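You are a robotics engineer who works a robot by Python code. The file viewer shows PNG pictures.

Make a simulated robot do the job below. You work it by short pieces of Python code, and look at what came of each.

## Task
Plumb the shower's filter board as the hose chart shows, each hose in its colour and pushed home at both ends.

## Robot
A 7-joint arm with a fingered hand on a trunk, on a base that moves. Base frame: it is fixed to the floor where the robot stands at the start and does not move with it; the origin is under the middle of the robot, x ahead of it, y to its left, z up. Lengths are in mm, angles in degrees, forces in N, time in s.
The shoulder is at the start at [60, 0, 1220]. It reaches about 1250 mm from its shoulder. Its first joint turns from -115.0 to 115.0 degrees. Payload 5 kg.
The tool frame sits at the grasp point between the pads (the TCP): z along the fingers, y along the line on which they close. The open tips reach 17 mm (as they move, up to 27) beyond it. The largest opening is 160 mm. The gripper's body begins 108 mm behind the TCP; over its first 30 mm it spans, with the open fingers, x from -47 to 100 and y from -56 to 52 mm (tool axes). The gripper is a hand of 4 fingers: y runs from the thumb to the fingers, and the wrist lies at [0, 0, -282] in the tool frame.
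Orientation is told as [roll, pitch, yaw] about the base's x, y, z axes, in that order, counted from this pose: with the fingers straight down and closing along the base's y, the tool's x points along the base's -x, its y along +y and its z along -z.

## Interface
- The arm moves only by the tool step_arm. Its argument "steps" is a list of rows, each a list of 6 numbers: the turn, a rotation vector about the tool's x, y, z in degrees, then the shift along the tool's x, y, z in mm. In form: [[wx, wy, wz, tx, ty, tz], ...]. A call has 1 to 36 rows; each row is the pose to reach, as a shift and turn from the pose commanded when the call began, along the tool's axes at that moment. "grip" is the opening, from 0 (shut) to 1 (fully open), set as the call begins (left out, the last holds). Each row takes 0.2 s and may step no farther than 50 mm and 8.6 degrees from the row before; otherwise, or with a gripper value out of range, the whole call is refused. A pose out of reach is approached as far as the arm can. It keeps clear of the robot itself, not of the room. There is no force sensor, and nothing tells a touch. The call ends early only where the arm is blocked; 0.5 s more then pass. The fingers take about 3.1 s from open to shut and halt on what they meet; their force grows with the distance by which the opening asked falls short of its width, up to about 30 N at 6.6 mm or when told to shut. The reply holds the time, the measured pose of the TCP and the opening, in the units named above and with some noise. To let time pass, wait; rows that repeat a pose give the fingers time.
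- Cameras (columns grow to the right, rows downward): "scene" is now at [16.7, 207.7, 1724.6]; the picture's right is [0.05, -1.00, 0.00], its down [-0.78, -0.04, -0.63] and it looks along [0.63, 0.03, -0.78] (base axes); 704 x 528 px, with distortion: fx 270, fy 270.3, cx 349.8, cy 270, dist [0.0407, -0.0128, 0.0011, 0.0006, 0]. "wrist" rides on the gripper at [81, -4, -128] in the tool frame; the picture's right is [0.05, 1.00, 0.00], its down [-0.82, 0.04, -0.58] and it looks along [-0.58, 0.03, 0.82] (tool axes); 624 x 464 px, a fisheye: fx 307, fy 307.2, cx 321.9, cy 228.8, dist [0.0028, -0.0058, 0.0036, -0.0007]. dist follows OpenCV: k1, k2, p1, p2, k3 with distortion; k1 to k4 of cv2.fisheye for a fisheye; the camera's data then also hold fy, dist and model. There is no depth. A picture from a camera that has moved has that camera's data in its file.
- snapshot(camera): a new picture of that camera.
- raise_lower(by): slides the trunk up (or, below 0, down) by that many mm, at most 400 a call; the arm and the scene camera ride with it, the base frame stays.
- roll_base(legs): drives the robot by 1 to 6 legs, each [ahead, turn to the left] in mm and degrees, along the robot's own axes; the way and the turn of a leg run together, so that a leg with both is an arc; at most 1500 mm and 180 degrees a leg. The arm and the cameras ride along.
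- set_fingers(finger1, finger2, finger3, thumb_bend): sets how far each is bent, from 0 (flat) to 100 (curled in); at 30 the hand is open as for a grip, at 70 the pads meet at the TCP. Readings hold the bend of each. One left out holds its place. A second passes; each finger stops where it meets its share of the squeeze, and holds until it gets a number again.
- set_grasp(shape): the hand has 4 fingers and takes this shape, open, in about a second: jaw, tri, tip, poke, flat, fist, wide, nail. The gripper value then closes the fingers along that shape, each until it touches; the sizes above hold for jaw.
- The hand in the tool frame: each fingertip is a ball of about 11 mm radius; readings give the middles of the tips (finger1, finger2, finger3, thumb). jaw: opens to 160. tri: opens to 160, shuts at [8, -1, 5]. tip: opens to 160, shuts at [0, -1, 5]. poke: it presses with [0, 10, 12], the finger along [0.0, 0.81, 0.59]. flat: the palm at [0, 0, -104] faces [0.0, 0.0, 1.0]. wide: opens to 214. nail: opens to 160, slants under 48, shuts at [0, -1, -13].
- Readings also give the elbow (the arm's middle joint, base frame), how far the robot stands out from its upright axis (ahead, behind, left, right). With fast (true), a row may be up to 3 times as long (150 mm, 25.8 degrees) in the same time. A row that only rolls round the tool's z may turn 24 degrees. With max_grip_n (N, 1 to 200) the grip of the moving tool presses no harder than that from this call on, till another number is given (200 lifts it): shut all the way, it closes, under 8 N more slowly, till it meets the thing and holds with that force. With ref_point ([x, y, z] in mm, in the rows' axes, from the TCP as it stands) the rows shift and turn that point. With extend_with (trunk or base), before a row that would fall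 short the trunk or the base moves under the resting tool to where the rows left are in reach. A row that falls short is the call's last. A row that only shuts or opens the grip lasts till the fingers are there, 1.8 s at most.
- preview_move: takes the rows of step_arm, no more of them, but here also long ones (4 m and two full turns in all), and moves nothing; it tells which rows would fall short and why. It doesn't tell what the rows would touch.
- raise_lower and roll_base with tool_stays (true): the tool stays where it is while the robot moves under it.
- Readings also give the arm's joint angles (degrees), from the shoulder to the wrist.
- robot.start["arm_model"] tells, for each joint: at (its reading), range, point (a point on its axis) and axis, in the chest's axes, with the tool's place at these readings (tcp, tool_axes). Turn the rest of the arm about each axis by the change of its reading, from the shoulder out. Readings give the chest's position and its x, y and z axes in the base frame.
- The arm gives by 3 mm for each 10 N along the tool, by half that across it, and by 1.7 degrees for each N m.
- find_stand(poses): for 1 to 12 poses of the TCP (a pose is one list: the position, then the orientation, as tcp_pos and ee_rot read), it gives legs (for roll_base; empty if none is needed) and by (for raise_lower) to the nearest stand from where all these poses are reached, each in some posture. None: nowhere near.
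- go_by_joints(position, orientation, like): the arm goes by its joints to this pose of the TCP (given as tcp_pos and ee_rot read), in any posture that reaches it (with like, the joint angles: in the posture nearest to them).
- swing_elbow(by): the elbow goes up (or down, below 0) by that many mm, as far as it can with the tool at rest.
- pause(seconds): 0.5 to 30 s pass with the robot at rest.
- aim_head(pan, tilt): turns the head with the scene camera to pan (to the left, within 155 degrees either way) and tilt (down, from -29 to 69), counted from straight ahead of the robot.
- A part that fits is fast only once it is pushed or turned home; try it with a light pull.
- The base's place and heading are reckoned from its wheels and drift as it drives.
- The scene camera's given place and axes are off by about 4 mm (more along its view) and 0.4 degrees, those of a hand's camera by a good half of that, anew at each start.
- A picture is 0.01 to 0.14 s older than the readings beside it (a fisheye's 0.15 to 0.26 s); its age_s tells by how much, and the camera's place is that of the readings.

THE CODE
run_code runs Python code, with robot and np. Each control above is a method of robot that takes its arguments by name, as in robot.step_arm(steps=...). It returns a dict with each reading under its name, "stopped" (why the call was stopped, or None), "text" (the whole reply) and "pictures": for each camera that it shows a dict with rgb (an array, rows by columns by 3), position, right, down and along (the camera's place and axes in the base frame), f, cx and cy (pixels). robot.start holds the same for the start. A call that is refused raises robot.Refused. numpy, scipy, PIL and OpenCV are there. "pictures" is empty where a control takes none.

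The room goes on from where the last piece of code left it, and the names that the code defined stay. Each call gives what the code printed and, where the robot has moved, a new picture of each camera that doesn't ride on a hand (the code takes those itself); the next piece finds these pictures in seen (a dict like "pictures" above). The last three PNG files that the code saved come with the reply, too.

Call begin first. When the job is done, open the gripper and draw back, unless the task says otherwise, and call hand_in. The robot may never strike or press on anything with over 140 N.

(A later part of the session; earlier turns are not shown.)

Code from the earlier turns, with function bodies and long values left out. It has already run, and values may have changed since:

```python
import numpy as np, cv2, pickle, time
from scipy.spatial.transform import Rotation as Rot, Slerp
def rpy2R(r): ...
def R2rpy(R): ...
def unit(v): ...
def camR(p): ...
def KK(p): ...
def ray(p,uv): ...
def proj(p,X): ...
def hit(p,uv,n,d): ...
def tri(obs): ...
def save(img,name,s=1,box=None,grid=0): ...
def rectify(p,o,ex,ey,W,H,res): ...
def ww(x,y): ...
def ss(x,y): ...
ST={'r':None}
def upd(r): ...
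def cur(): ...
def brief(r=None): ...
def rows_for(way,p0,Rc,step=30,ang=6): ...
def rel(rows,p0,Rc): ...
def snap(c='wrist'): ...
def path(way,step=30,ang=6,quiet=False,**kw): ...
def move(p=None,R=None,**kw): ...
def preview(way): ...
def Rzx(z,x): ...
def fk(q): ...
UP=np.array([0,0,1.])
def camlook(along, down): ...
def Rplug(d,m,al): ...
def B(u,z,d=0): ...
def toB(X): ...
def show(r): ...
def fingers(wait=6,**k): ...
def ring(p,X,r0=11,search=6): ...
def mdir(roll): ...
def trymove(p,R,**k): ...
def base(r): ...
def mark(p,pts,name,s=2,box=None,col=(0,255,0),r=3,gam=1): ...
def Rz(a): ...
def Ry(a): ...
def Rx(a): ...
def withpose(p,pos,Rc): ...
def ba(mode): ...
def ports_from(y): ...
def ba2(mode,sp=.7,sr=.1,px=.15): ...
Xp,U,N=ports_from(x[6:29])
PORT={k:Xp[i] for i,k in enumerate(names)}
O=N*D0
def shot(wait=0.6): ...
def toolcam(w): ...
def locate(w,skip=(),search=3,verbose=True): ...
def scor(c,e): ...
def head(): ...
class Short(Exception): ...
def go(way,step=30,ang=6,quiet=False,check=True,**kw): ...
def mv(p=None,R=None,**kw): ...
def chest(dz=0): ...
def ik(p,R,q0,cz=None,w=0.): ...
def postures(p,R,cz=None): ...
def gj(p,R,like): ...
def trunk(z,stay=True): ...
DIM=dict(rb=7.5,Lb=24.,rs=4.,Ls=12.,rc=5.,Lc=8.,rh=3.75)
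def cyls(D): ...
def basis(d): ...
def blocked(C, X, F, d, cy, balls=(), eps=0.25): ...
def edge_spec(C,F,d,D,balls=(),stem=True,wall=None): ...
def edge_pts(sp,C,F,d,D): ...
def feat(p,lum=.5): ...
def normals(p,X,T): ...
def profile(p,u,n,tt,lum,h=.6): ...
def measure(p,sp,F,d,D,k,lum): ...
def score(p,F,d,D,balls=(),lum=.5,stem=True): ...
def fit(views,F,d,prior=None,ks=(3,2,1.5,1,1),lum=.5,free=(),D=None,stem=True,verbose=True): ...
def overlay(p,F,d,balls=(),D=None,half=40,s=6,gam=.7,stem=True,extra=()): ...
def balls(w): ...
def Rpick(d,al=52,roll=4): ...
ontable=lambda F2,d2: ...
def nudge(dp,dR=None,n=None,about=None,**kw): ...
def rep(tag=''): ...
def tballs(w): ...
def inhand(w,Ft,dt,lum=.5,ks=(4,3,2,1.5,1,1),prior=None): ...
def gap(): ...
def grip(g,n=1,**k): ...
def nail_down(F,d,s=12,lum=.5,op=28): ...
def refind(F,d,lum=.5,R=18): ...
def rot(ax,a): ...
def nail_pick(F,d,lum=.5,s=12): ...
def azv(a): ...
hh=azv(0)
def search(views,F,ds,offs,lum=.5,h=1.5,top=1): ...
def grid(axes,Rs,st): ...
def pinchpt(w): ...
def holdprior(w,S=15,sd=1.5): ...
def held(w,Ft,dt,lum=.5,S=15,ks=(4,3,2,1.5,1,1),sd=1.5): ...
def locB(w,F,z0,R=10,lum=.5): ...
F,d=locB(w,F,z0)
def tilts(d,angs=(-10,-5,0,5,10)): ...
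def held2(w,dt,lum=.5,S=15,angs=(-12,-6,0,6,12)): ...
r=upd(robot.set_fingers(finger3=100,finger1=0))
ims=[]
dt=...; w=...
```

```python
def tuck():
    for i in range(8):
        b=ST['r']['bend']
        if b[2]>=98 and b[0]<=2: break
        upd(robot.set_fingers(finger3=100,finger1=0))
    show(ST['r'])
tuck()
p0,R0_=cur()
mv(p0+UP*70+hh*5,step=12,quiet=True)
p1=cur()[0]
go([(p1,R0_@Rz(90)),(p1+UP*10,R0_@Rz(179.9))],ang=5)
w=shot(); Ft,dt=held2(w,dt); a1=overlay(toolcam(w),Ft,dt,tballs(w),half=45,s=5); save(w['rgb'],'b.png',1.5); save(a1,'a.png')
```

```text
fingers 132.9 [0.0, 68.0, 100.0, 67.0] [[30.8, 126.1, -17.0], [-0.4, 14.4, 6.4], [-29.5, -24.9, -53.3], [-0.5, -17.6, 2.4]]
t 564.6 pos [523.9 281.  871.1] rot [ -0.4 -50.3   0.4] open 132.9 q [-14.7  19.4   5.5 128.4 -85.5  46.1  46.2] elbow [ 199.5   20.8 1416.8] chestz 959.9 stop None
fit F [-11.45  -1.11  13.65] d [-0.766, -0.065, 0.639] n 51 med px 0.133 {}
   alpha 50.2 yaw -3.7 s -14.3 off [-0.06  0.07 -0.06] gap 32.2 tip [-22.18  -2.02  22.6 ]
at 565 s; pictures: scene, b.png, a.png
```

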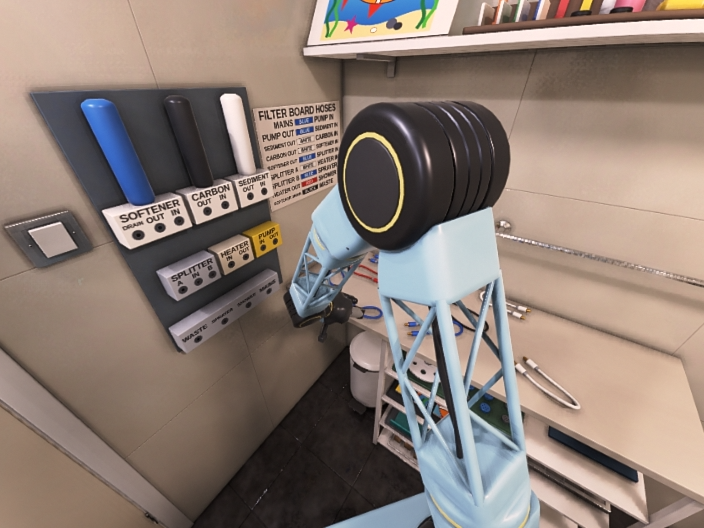

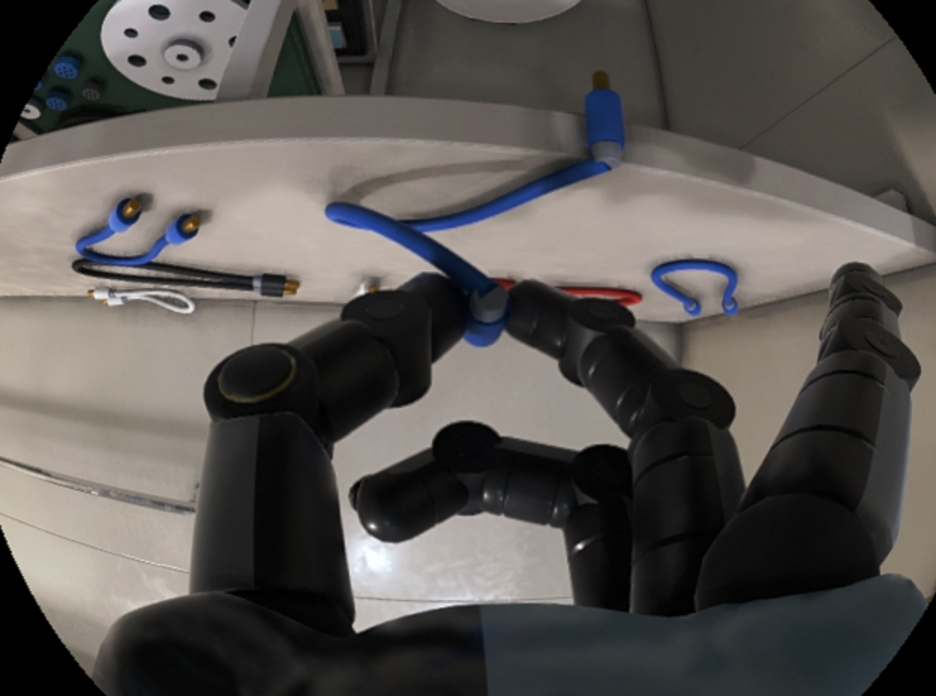

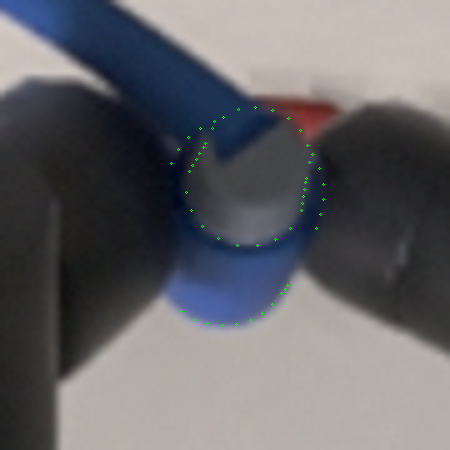

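```python
save((255*(w['rgb']/255.)**.7).astype(np.uint8),'a.png',6,(300,30,460,160),20)
p0=cur()[0]
mv(p0+UP*90+hh*20,step=10,quiet=True); w=shot(1.5); save(w['rgb'],'b.png',1.5)
h=head(); c=proj(h,cur()[0]).astype(int); save(h['rgb'],'c.png',7,(c[0]-60,c[1]-40,c[0]+60,c[1]+70),10)
```

```text
at 569 s; pictures: scene, a.png, b.png, c.png
```

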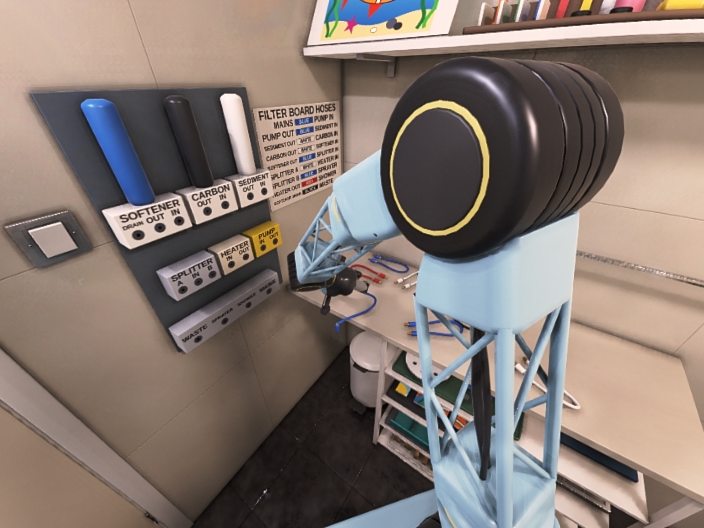

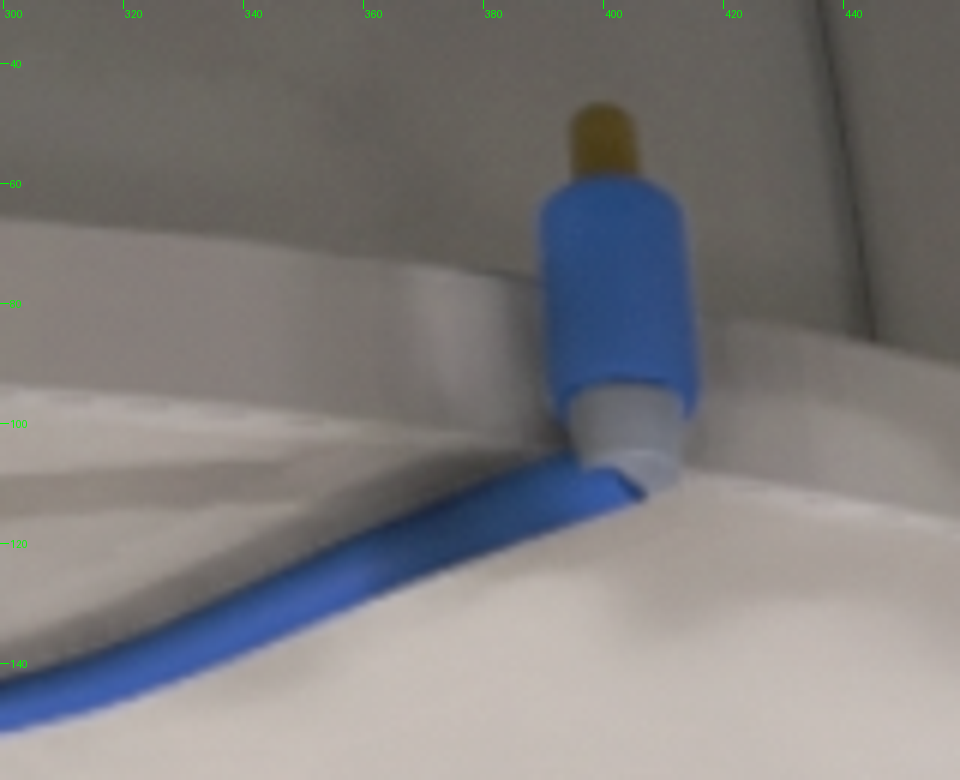

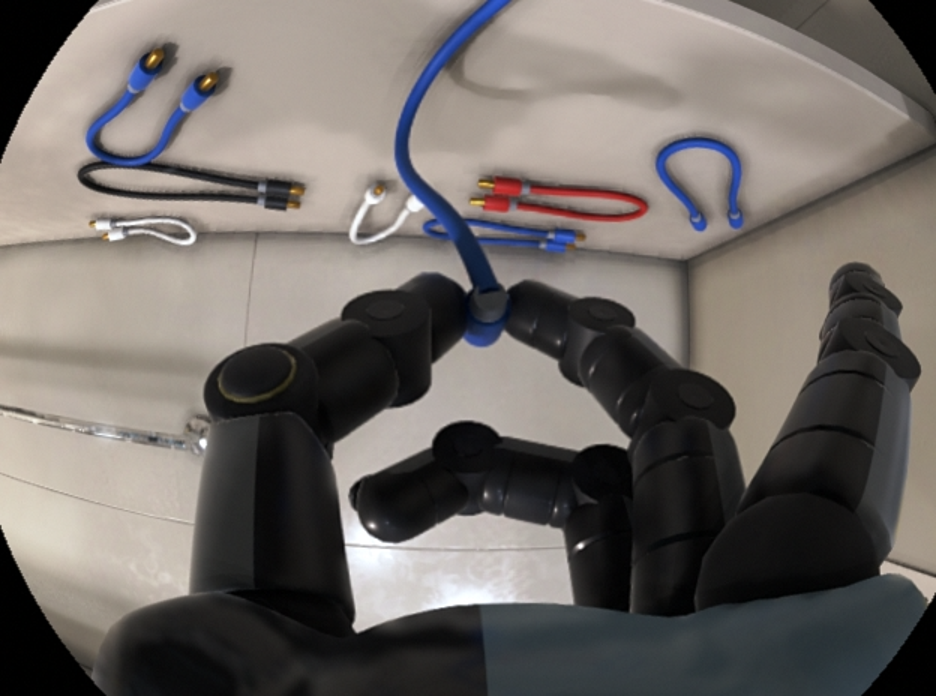

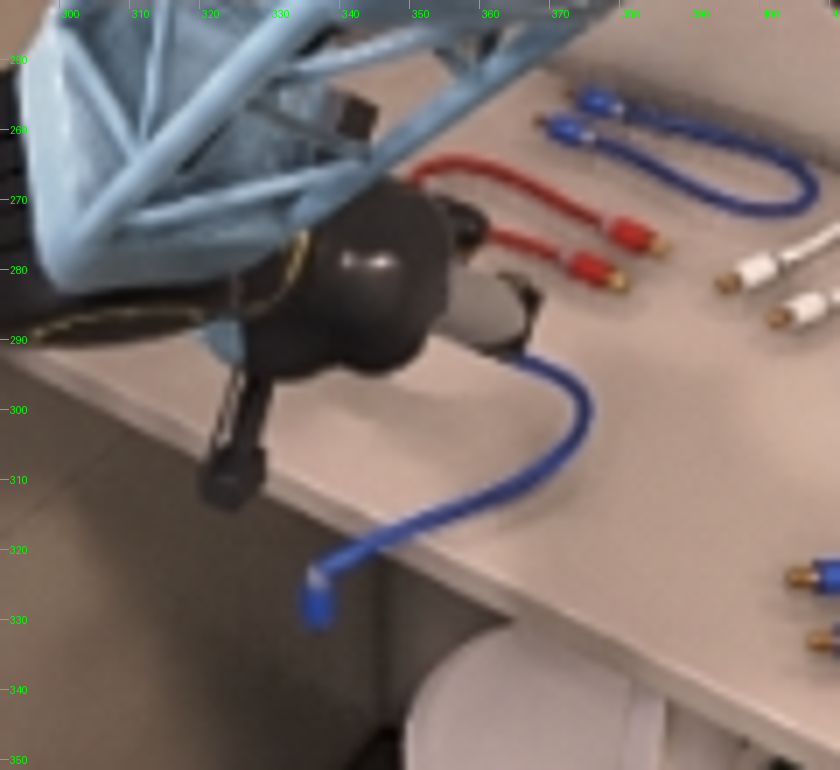

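```python
def hv(X,name,s=5,half=(70,70),off=(0,30),gam=.8):
    h=head(); c=proj(h,X).astype(int)+np.array(off)
    save((255*(h['rgb']/255.)**gam).astype(np.uint8),name,s,(c[0]-half[0],c[1]-half[1],c[0]+half[0],c[1]+half[1]),20); return h
mv([570,290,1080],step=12,quiet=True); w=shot(1.5); h=hv(cur()[0],'a.png'); w_a=w
mv([600,280,1100],Rplug(N,UP,50),step=12,ang=3); w=shot(2); h=hv(cur()[0],'b.png'); show(ST['r'])
save(np.hstack([w_a['rgb'],w['rgb']]),'c.png')
```

```text
t 579.8 pos [ 601.3  279.2 1101. ] rot [  0.3 -40.2  84.8] open 132.9 q [   4.1    7.6  -14.3  104.8   45.6   53.6 -171.2] elbow [ 189.   -98.8 1449.9] chestz 959.9 stop None
fingers 132.9 [0.0, 68.0, 100.0, 67.0] [[30.8, 126.1, -17.0], [-0.4, 14.4, 6.4], [-30.2, -25.3, -52.4], [-0.5, -17.6, 2.4]]
at 582 s; pictures: scene, a.png, b.png, c.png
```

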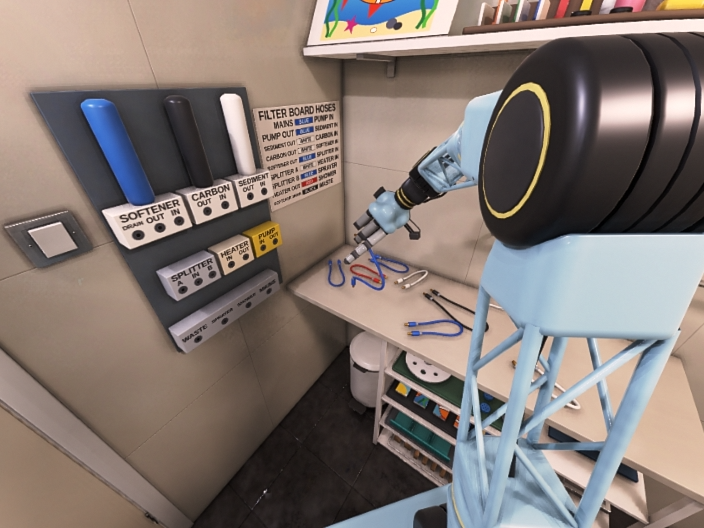

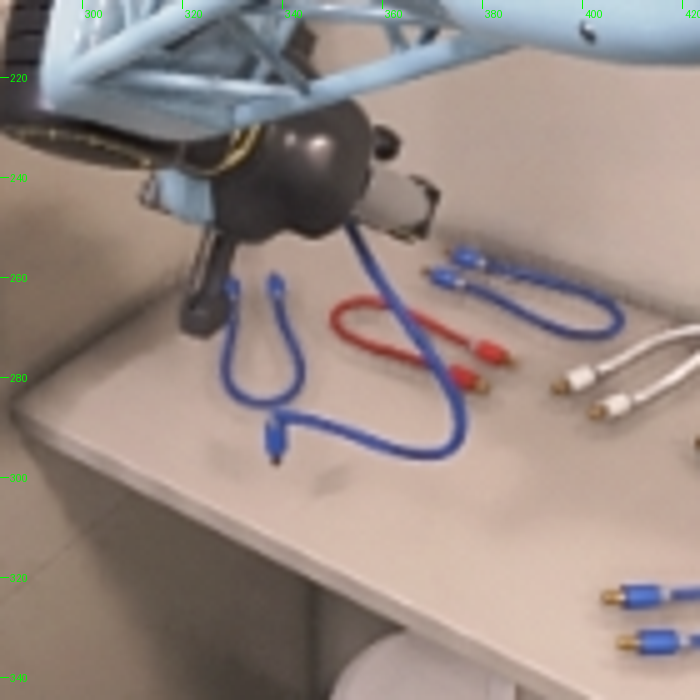

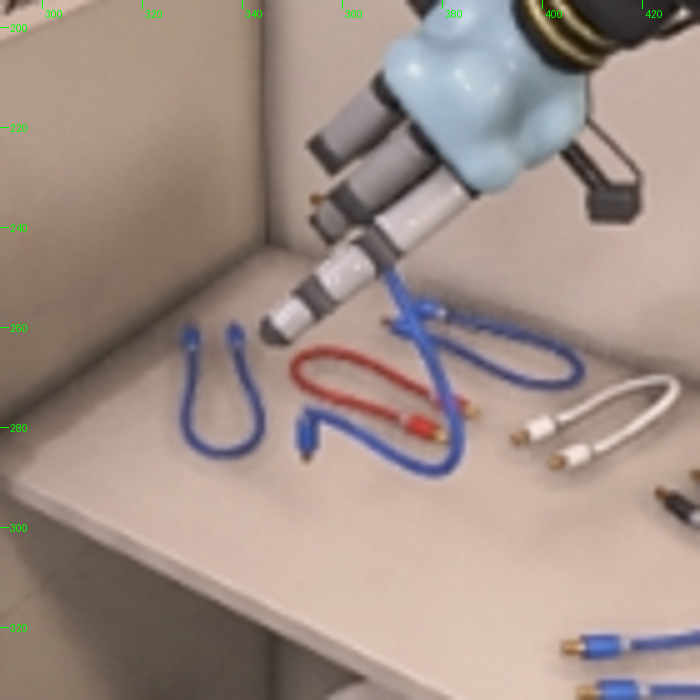

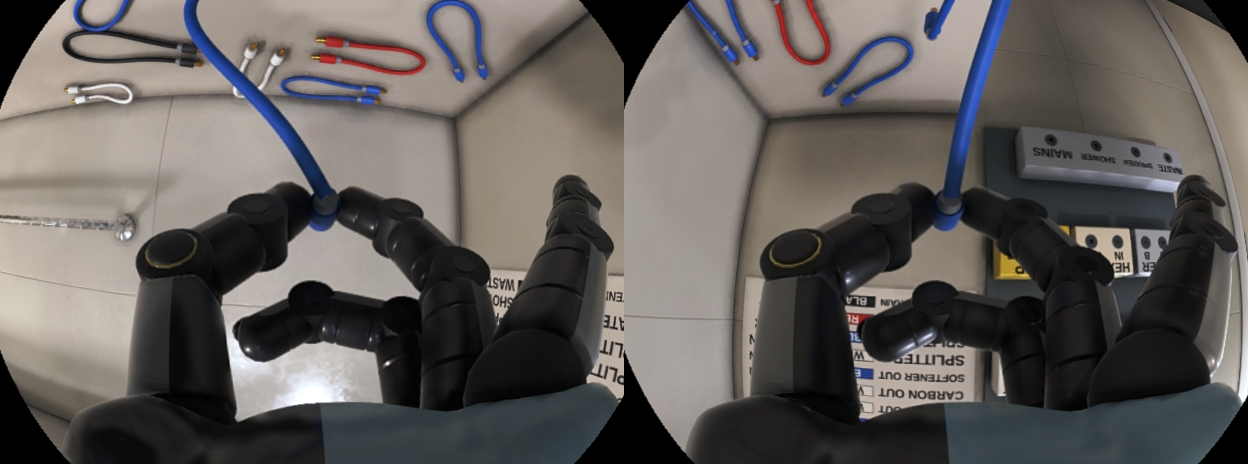

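```python
Ft,dt=held2(w,dt)
h1=head(); T=w['tcp']+w['R']@(Ft-32*dt)
J,e=tri([(w,(313,12)),(h1,(353,276.5))]); print('tail',toB(T),'other joint',toB(J),e)
save(w['rgb'],'a.png',6,(260,0,420,80),20)
upd(robot.aim_head(pan=0,tilt=30)); trunk(800); upd(robot.pause(seconds=1)); h2=hv(cur()[0],'b.png',6); w=shot(); save(w['rgb'],'c.png',6,(260,0,420,80),20)
```

```text
fit F [-9.74 -1.12 11.44] d [-0.76, -0.061, 0.648] n 56 med px 0.134 {}
   alpha 49.6 yaw -3.5 s -11.6 off [-0.51 -0.15 -0.61] gap 32.2 tip [-20.37  -1.98  20.51]
tail [ 575.52 1098.89  290.52] other joint [588.06 916.96 241.71] [11.77  3.14]
t 586.0 pos [ 600.9  280.3 1101.1] rot [  0.4 -40.3  85.3] open 132.9 q [   3.8    5.5  -14.7   87.2   37.9   68.7 -156.6] elbow [ 175.9 -107.6 1295.7] chestz 802.2 stop None
at 588 s; pictures: scene, a.png, b.png, c.png
```

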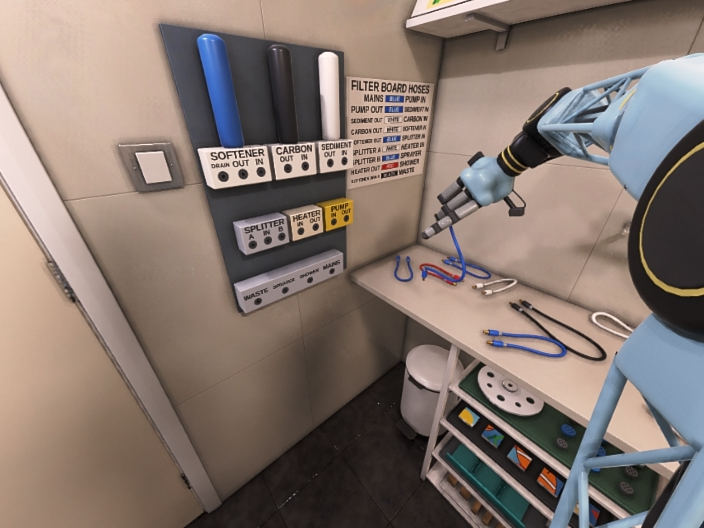

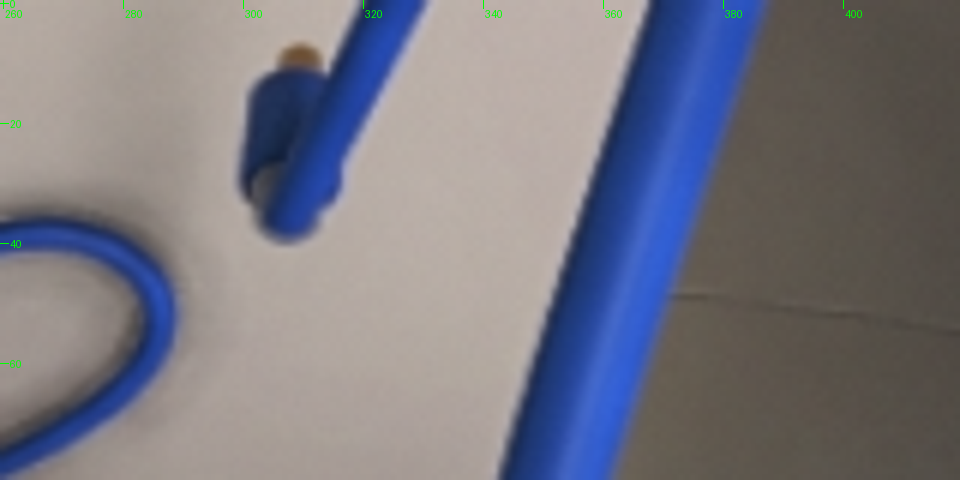

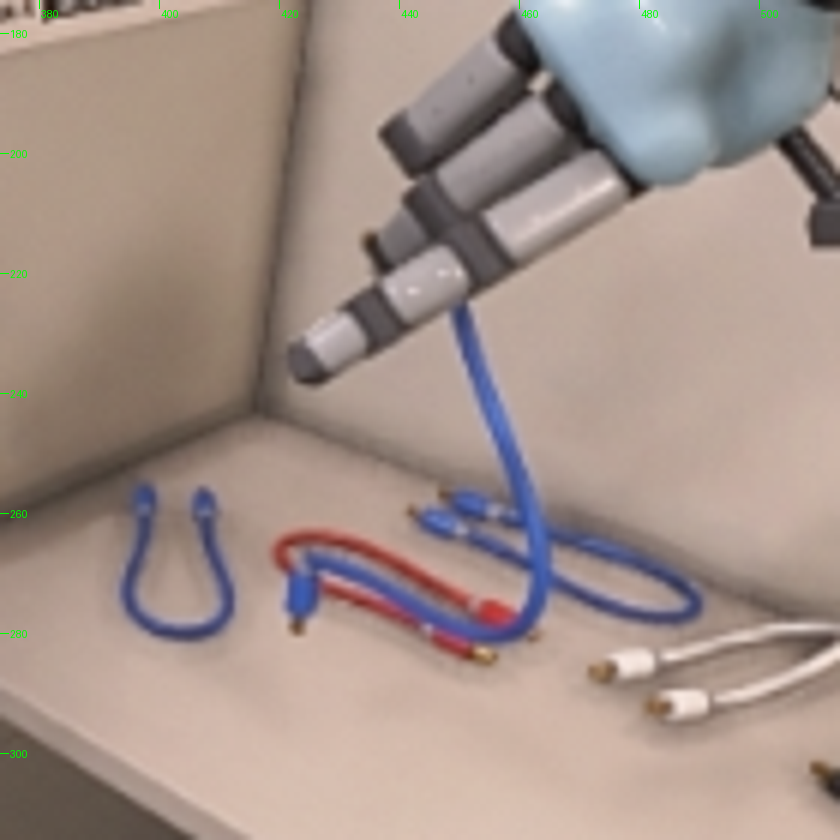

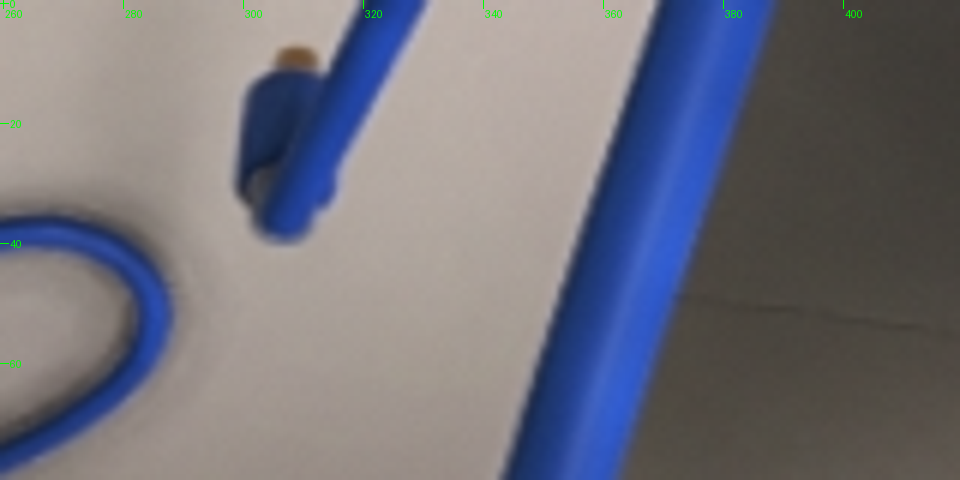

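```python
J,e=tri([(w,(307,35)),(h2,(424.5,267.5))]); print('other joint',toB(J),e)
trunk(980)
def Ralign(dt,m,dn=None):
    """tool orientation that points the held plug (dt, tool axes) along N with the hand on side m"""
    dn=N if dn is None else dn
    mt=unit(-np.array([0,0,1.])+dt*dt[2]); A=np.array([dt,mt,np.cross(dt,mt)]).T
    m=unit(m-dn*(m@dn)); Bm=np.array([dn,m,np.cross(dn,m)]).T
    return Bm@A.T
Ft=Ft+dt*2.5   # take the depth measured before closing
Ri=Ralign(dt,UP); tipt=Ft+14*dt
def tipto(X,R): return X-R@tipt
go([(tipto(PORT['SED_IN']-N*150,Ri),Ri),(tipto(PORT['SED_IN']-N*30,Ri),Ri)],step=12,ang=3)
w=locate(shot(1)); Ft,dt=held2(w,dt); print(toB(w['tcp']+w['R']@(Ft+14*dt))-toB(PORT['SED_IN']))
save(w['rgb'],'a.png',2)
last=w['tcp']
for dp in [U*1,U*1,-U*.5,-U*1.5,UP*1,UP*.5,-UP*1.5,N*2,-N*2]:
    nudge(dp); w=locate(shot(),verbose=False); a=w['tcp']-last; last=w['tcp']
    print('asked',toB(O+dp),'got',toB(O+a),'read',toB(w['read'][0])-toB(w['tcp']),w.get('nports'))
```

```text
other joint [592.18 919.12 229.03] [0.43 0.14]
t 591.0 pos [ 601.   281.2 1099.9] rot [  0.4 -40.3  85.3] open 132.9 q [   9.9    8.2   -8.1  106.1   45.9   52.  -172.7] elbow [ 197.3  -99.6 1467.8] chestz 976.4 stop None
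t 597.1 pos [ 500.2  501.1 1221.8] rot [ -4.2 -40.   91.2] open 132.9 q [  -4.9   12.9    1.6   84.7   26.9   50.6 -139.5] elbow [ 194.9  -42.2 1454.4] chestz 976.4 stop None
ports 7 corr [-0.17 -0.46 -0.22 -0.03  0.02  0.02] res 0.013
fit F [-10.9   -1.39  12.31] d [-0.771, -0.081, 0.632] n 54 med px 0.157 {}
   alpha 50.7 yaw -4.6 s -13.0 off [-0.4  -0.06 -0.5 ] gap 32.2 tip [-21.69  -2.52  21.15]
[ 0.95 -0.81 30.23]
asked [ 1.  0. -0.] got [0.74 0.79 0.47] read [-0.07  0.34  0.29] 6
asked [ 1.  0. -0.] got [0.79 0.18 0.2 ] read [-0.04 -1.34  0.23] 7
asked [-0.5  0.  -0. ] got [ 0.06  0.06 -0.02] read [-0.11 -1.3   0.25] 7
asked [-1.5  0.  -0. ] got [-1.7   0.54  0.22] read [-0.35 -0.24 -0.42] 7
asked [ 0.  1. -0.] got [-0.79  0.88  0.69] read [-0.45  0.28 -0.84] 7
asked [ 0.   0.5 -0. ] got [0.84 0.6  0.3 ] read [ 0.55 -0.23  0.52] 6
asked [ 0.  -1.5 -0. ] got [-0.   -1.49 -0.39] read [ 0.17  0.87 -0.16] 7
asked [-0.  0. -2.] got [-0.12 -0.22 -2.09] read [ 0.93  1.28 -0.03] 6
asked [0. 0. 2.] got [0.18 0.11 1.48] read [ 0.11 -1.22  0.54] 7
at 609 s; pictures: scene, a.png
```

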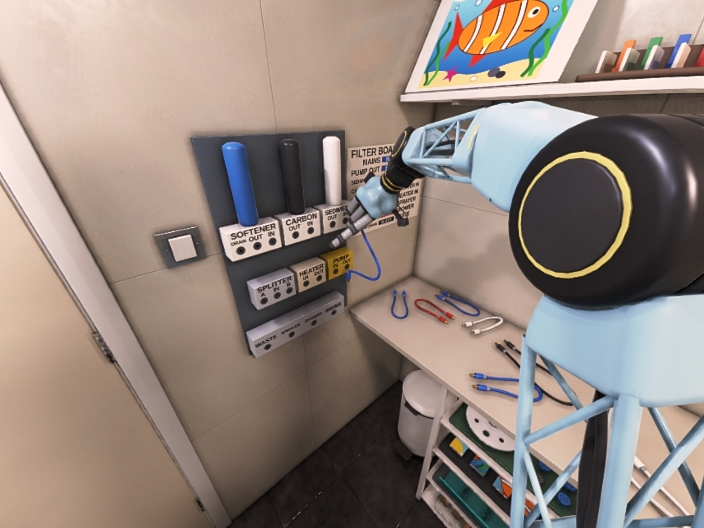

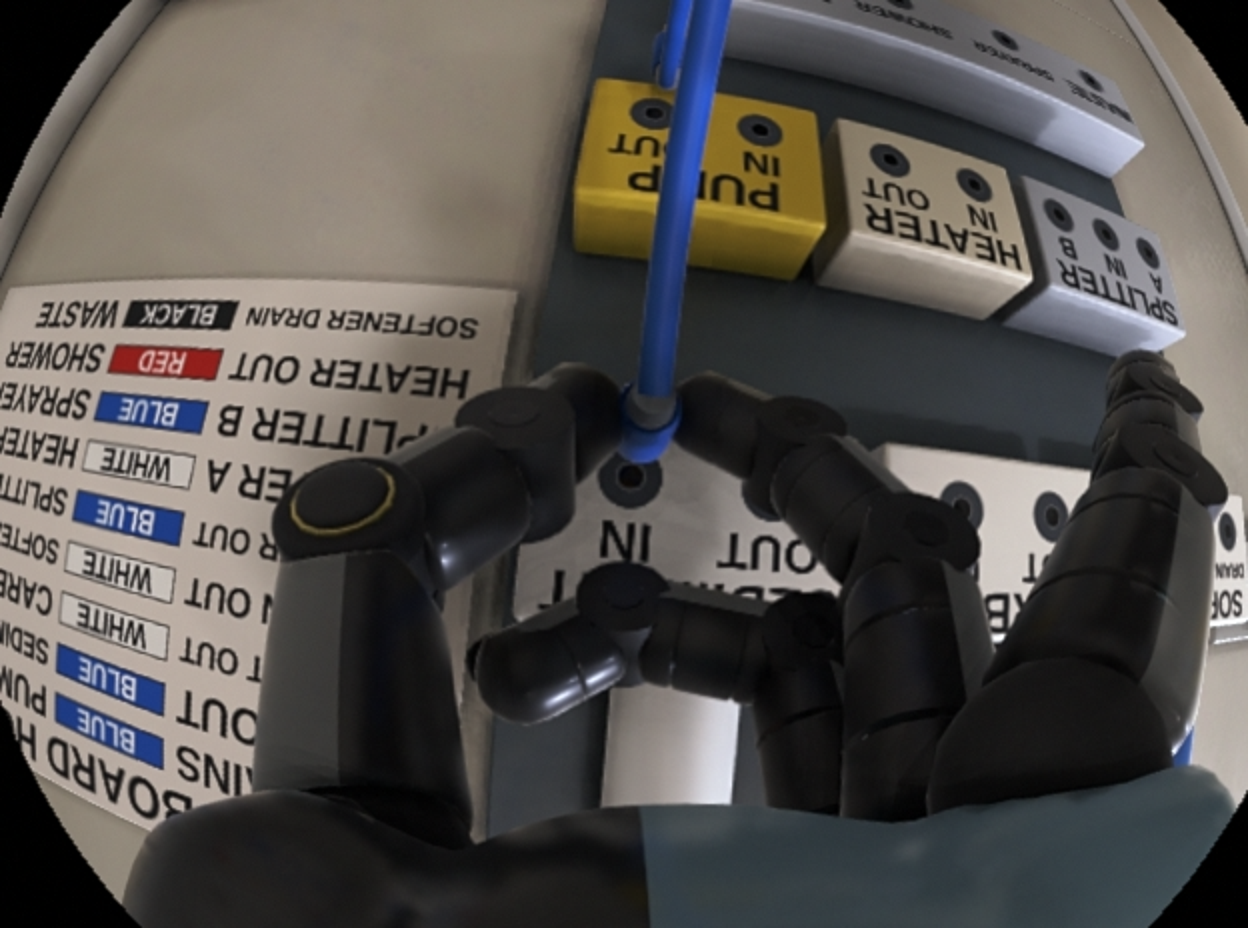

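```python
def hold_fit(w,Ft,dt,S,lum=.5,ks=(2,1.5,1,1),sd=.4):
    tc=toolcam(w); return fit([(tc,tballs(w))],Ft,dt,ks=ks,lum=lum,prior=holdprior(w,S,sd),verbose=False)[:2]
def tiperr(w,Ft,dt,port):
    e=toB(w['tcp']+w['R']@(Ft+14*dt))-toB(PORT[port]); dw=w['R']@dt
    return e,np.degrees([dw@U,dw[2]])
def vB(e): return U*e[0]+UP*e[1]-N*e[2]
def lineup(port,dist,Ft,dt,S,lum=.5,tol=.35,n=6,refit=True):
    for i in range(n):
        w=locate(shot(),skip=(port,),verbose=False)
        if refit: Ft,dt=hold_fit(w,Ft,dt,S,lum)
        e,an=tiperr(w,Ft,dt,port); print('  tip',e,'ang',an,'ports',w.get('nports'),'gap %.1f'%gap())
        if np.hypot(e[0],e[1])<tol and abs(e[2]-dist)<1.2 and np.abs(an).max()<1.2: break
        if i==n-1: break
        dR=None
        if np.abs(an).max()>=1.0 and e[2]>8: dR=Rot.align_vectors([N],[w['R']@dt])[0].as_matrix()
        nudge(vB([-e[0],-e[1],dist-e[2]]),dR,about=Ft+14*dt)
    return w,Ft,dt
def portview(w,Ft,dt,port,half=50,s=5):
    th=np.linspace(0,2*np.pi,40); ringp=[PORT[port]+11*(np.cos(a)*U+np.sin(a)*UP) for a in th]
    return overlay(w,w['tcp']+w['R']@Ft,w['R']@dt,balls(w),half=half,s=s,extra=ringp,gam=.6)
S=14.5
w,Ft,dt=lineup('SED_IN',14,Ft,dt,S,tol=.8)
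a1=portview(w,Ft,dt,'SED_IN')
w,Ft,dt=lineup('SED_IN',3,Ft,dt,S)
save(np.hstack([a1,portview(w,Ft,dt,'SED_IN')]),'a.png'); h=hv(PORT['SED_IN'],'b.png',5,off=(0,30))
```

```text
tip [ 0.81  0.38 29.74] ang [1.47 1.11] ports 7 gap 32.2
  tip [ 0.25 -0.92 14.09] ang [0.07 0.42] ports 8 gap 32.2
  tip [ 0.12  0.72 14.17] ang [-0.09  0.16] ports 7 gap 32.2
  tip [ 0.18  0.91 14.18] ang [0.07 0.72] ports 7 gap 32.2
  tip [-0.79 -0.92  3.42] ang [-0.22  0.14] ports 7 gap 32.2
  tip [-0.16  0.28  3.75] ang [-0.46  0.14] ports 7 gap 32.2
at 616 s; pictures: scene, a.png, b.png
```

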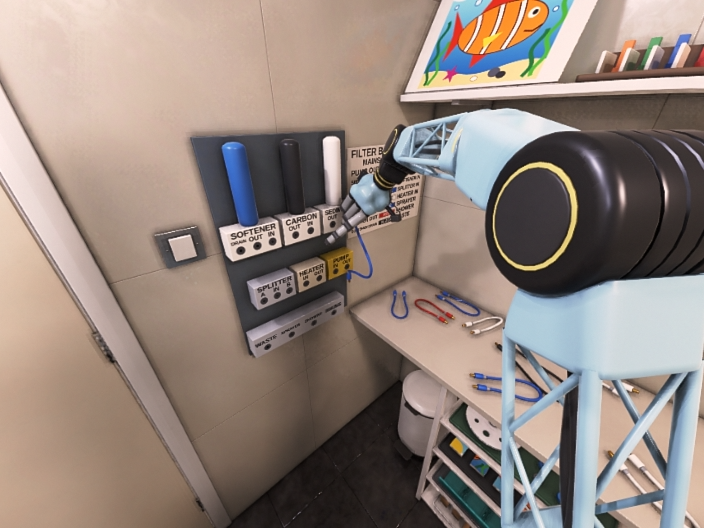

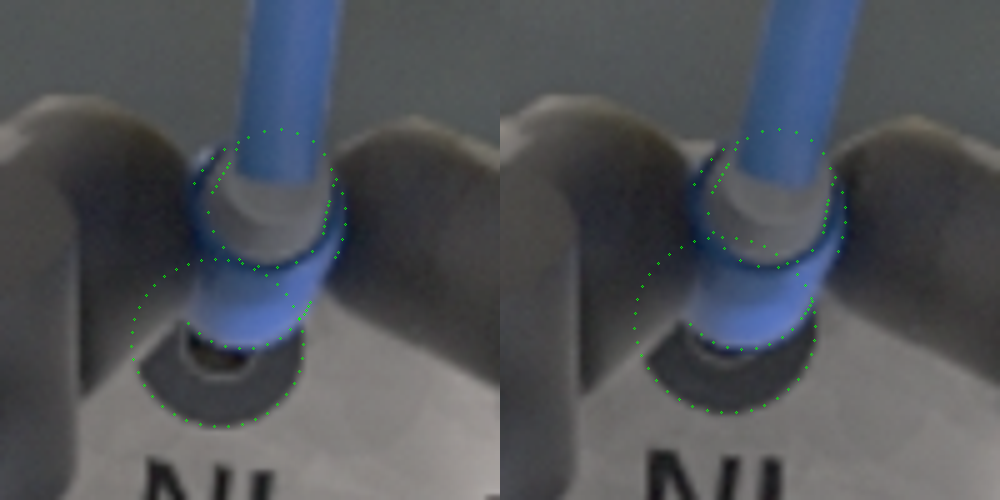

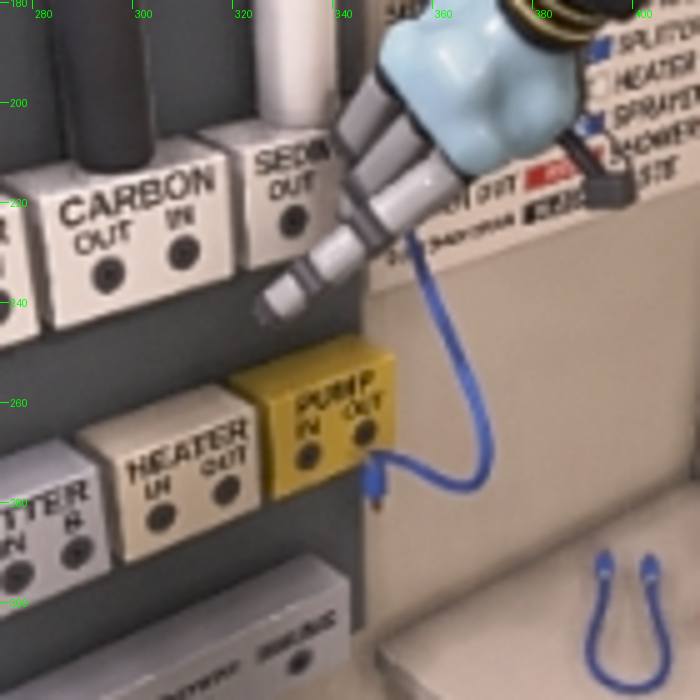

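```python
def pushlog(port,Ft,dt,S,steps,lum=.5,e0=None):
    ims=[]; cmd=0; F0,d0=Ft.copy(),dt.copy()
    for s_ in steps:
        r=nudge(N*s_); cmd+=s_
        w=locate(shot(),skip=(port,),verbose=False)
        Ft,dt=hold_fit(w,Ft,dt,S,lum); e,an=tiperr(w,Ft,dt,port); e1,_=tiperr(w,F0,d0,port)
        print('cmd %.1f'%cmd,'hand says',e1,'seen',e,'ang',an,'tips',w['tips'][[1,3]].ravel(),'np',w.get('nports'))
        ims.append(portview(w,Ft,dt,port,half=45,s=3.3))
        if e0 is not None and (cmd-(e0-e1[2]))>4.5: print('lagging'); break
    while len(ims)%4: ims.append(ims[0]*0)
    save(np.vstack([np.hstack(ims[i:i+4]) for i in range(0,len(ims),4)]),'a.png')
    return w,Ft,dt
w,Ft,dt=pushlog('SED_IN',Ft,dt,S,[3,3,3,3],e0=3.75)
```

```text
cmd 3.0 hand says [-0.82  0.   -0.25] seen [-0.99 -0.12 -0.23] ang [-0.74 -0.11] tips [ -0.4  14.4   6.4  -0.5 -17.6   2.4] np 7
cmd 6.0 hand says [-0.53  0.64 -2.75] seen [-0.04  1.03 -2.34] ang [-0.03  0.75] tips [ -0.2  13.6   5.7  -0.5 -17.6   2.4] np 7
cmd 9.0 hand says [-0.34  0.94 -4.5 ] seen [-0.22  1.23 -3.95] ang [-0.59  0.72] tips [  0.5  15.1   6.4  -0.5 -17.6   2.4] np 7
cmd 12.0 hand says [-0.3   1.1  -7.62] seen [-0.11  1.21 -7.05] ang [-0.42  0.35] tips [  0.5  15.1   6.4  -0.5 -17.6   2.4] np 7
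at 621 s; pictures: scene, a.png
```

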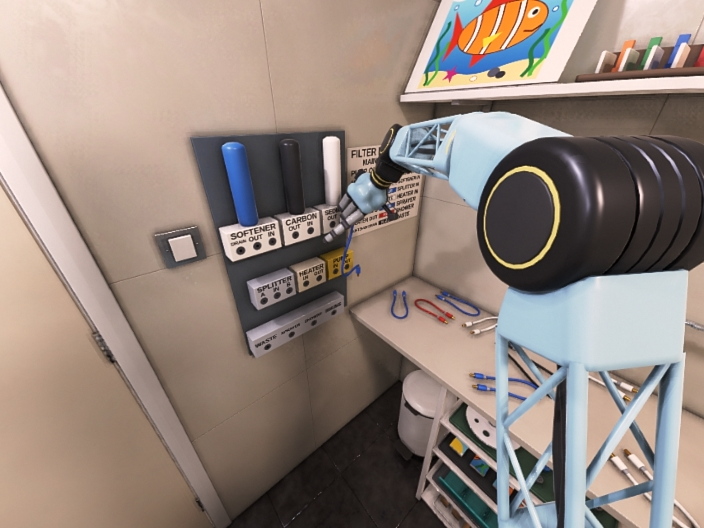

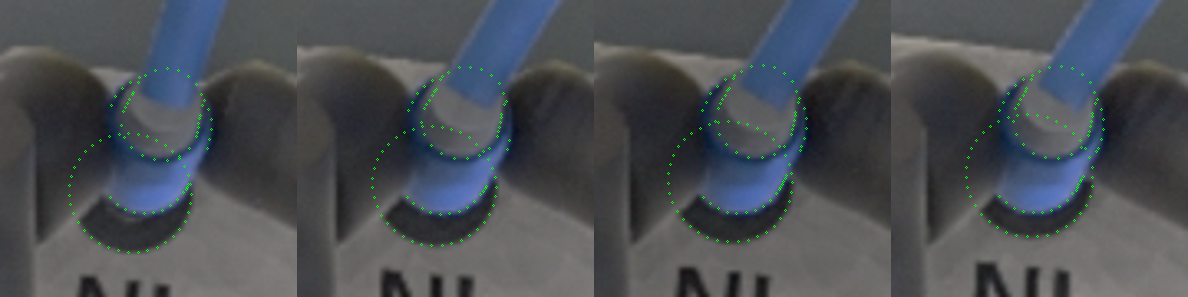

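```python
w,Ft,dt=pushlog('SED_IN',Ft,dt,S,[3,2,2,2,2,2],e0=-7.6)
h=hv(PORT['SED_IN'],'b.png',5,off=(0,30))
```

```text
cmd 3.0 hand says [ 0.15  0.85 -8.47] seen [-0.11  1.14 -8.43] ang [-0.64  0.92] tips [  0.5  15.1   6.4  -0.5 -17.6   2.4] np 7
cmd 5.0 hand says [ 0.32  0.98 -9.38] seen [-0.07  1.12 -9.34] ang [-0.7   0.58] tips [  0.5  15.1   6.4  -0.5 -17.6   2.4] np 7
cmd 7.0 hand says [  0.21   0.59 -12.49] seen [ -0.21   1.05 -12.47] ang [-0.77  0.85] tips [  0.5  15.1   6.4  -0.5 -17.6   2.4] np 7
cmd 9.0 hand says [  0.52   0.9  -13.16] seen [ -0.17   0.93 -13.25] ang [-0.86  0.1 ] tips [  0.5  15.1   6.4  -0.5 -17.6   2.4] np 7
cmd 11.0 hand says [  0.72   0.81 -13.44] seen [ -0.34   0.92 -13.87] ang [-0.89  0.28] tips [  0.5  15.1   6.4  -0.6 -16.2   3.7] np 7
lagging
at 627 s; pictures: scene, a.png, b.png
```

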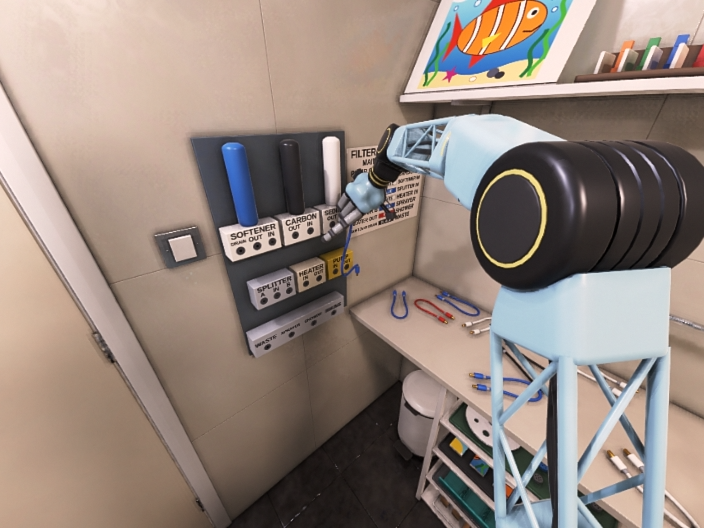

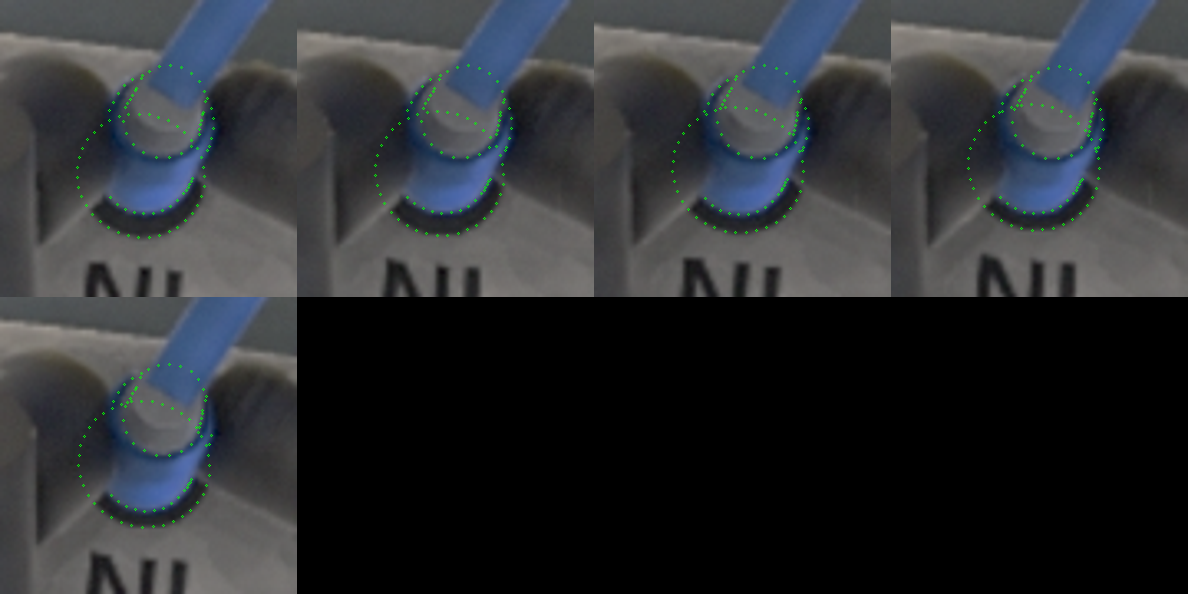

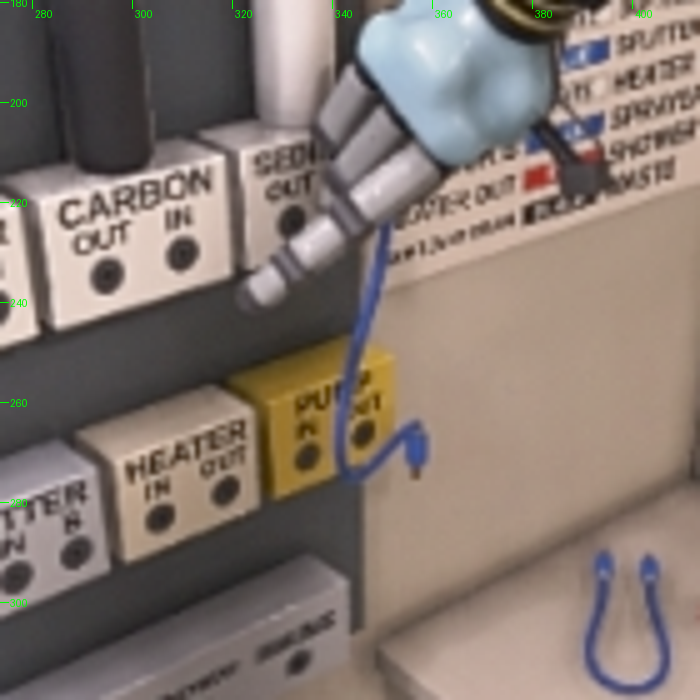

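```python
w,Ft,dt=pushlog('SED_IN',Ft,dt,S,[1.5,-3,-3.5,-1.5,-1,2.5])
```

```text
cmd 1.5 hand says [ -0.85   0.85 -13.91] seen [ -0.21   1.12 -13.04] ang [-0.89  0.12] tips [  0.5  15.1   6.4   1.  -17.4   2.8] np 7
cmd -1.5 hand says [ -1.11   0.85 -13.66] seen [ -0.2    1.09 -13.07] ang [-0.94  0.23] tips [  0.   14.1   6.3   1.  -17.4   2.8] np 7
cmd -5.0 hand says [ -1.33   0.91 -13.63] seen [ -0.25   1.02 -13.11] ang [-0.85 -0.05] tips [  0.   14.1   6.3   1.  -17.4   2.8] np 7
cmd -6.5 hand says [ -1.54   0.85 -13.34] seen [ -0.18   1.1  -13.17] ang [-0.9   0.58] tips [  0.   14.1   6.3  -0.1 -17.9   2.8] np 7
cmd -7.5 hand says [ -1.46   0.74 -13.27] seen [ -0.29   1.09 -13.11] ang [-1.28  0.57] tips [  0.   14.1   6.3  -0.1 -17.9   2.8] np 6
cmd -5.0 hand says [ -1.25   0.66 -13.46] seen [ -0.4    0.97 -13.25] ang [-1.56  0.49] tips [  0.   14.1   6.3  -0.1 -17.9   2.8] np 7
at 634 s; pictures: scene, a.png
```

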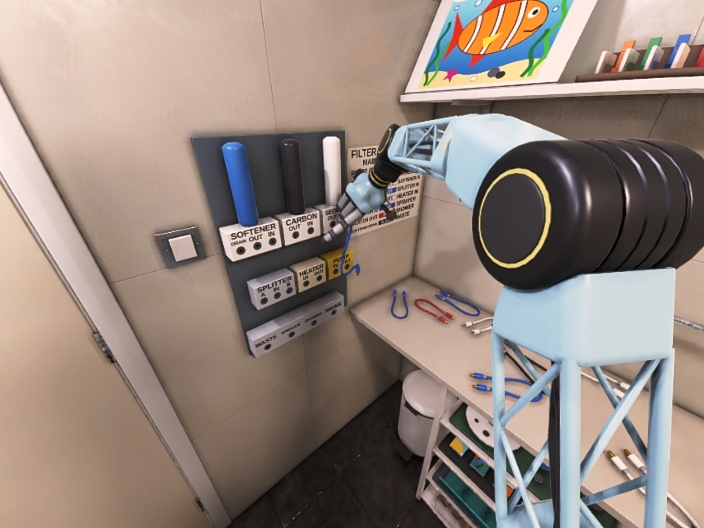

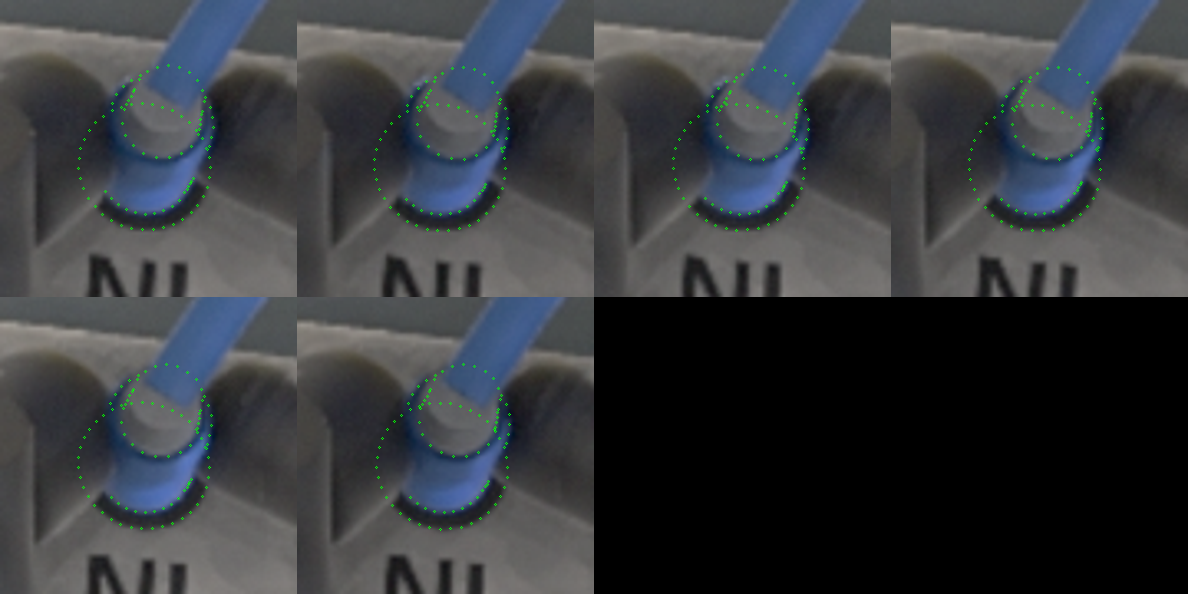

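```python
r=fingers(finger2=61,thumb_bend=61); show(r)
w=locate(shot(),skip=('SED_IN',)); a1=overlay(w,PORT['SED_IN'],N,balls(w),half=45,s=6,stem=False)
nudge(-N*50+UP*25,n=5)
Rv=Rplug(N,UP,75)
mv(B(459,1230,90),Rv,step=15); w=locate(shot(),skip=('SED_IN',))
Fp,dp,_=fit([(w,balls(w))],PORT['SED_IN'],N,stem=False,prior=lambda F,d:np.r_[(F-PORT['SED_IN'])@U/.3,(F-PORT['SED_IN'])[2]/.3]); print('front face',toB(Fp)-toB(PORT['SED_IN']))
save(np.hstack([a1,overlay(w,Fp,dp,balls(w),half=45,s=6,stem=False)]),'a.png'); save(w['rgb'],'c.png',1.5,grid=50)
h=hv(PORT['PUMP_OUT'],'b.png',6,off=(0,0))
```

```text
fingers 145.1 [0.0, 61.0, 100.0, 61.0] [[30.8, 126.1, -17.0], [0.5, 28.8, 6.1], [-30.2, -25.3, -52.4], [-0.1, -29.4, 4.4]]
ports 7 corr [-0.53 -0.21 -0.09 -0.04  0.08 -0.02] res 0.026
t 639.1 pos [ 498.3  472.2 1229.6] rot [  0.2 -14.7  85.3] open 146.1 q [ -10.4   22.3   -1.    63.2    8.1   81.9 -120.9] elbow [ 229.1   27.7 1421.6] chestz 977.0 stop None
ports 7 corr [-0.51 -0.2   0.34 -0.   -0.01  0.08] res 0.044
fit F [ 504.33  555.8  1220.04] d [0.038, 0.99, -0.136] n 83 med px 0.139 {}
front face [-0.12  0.22  6.1 ]
at 640 s; pictures: scene, a.png, c.png, b.png
```

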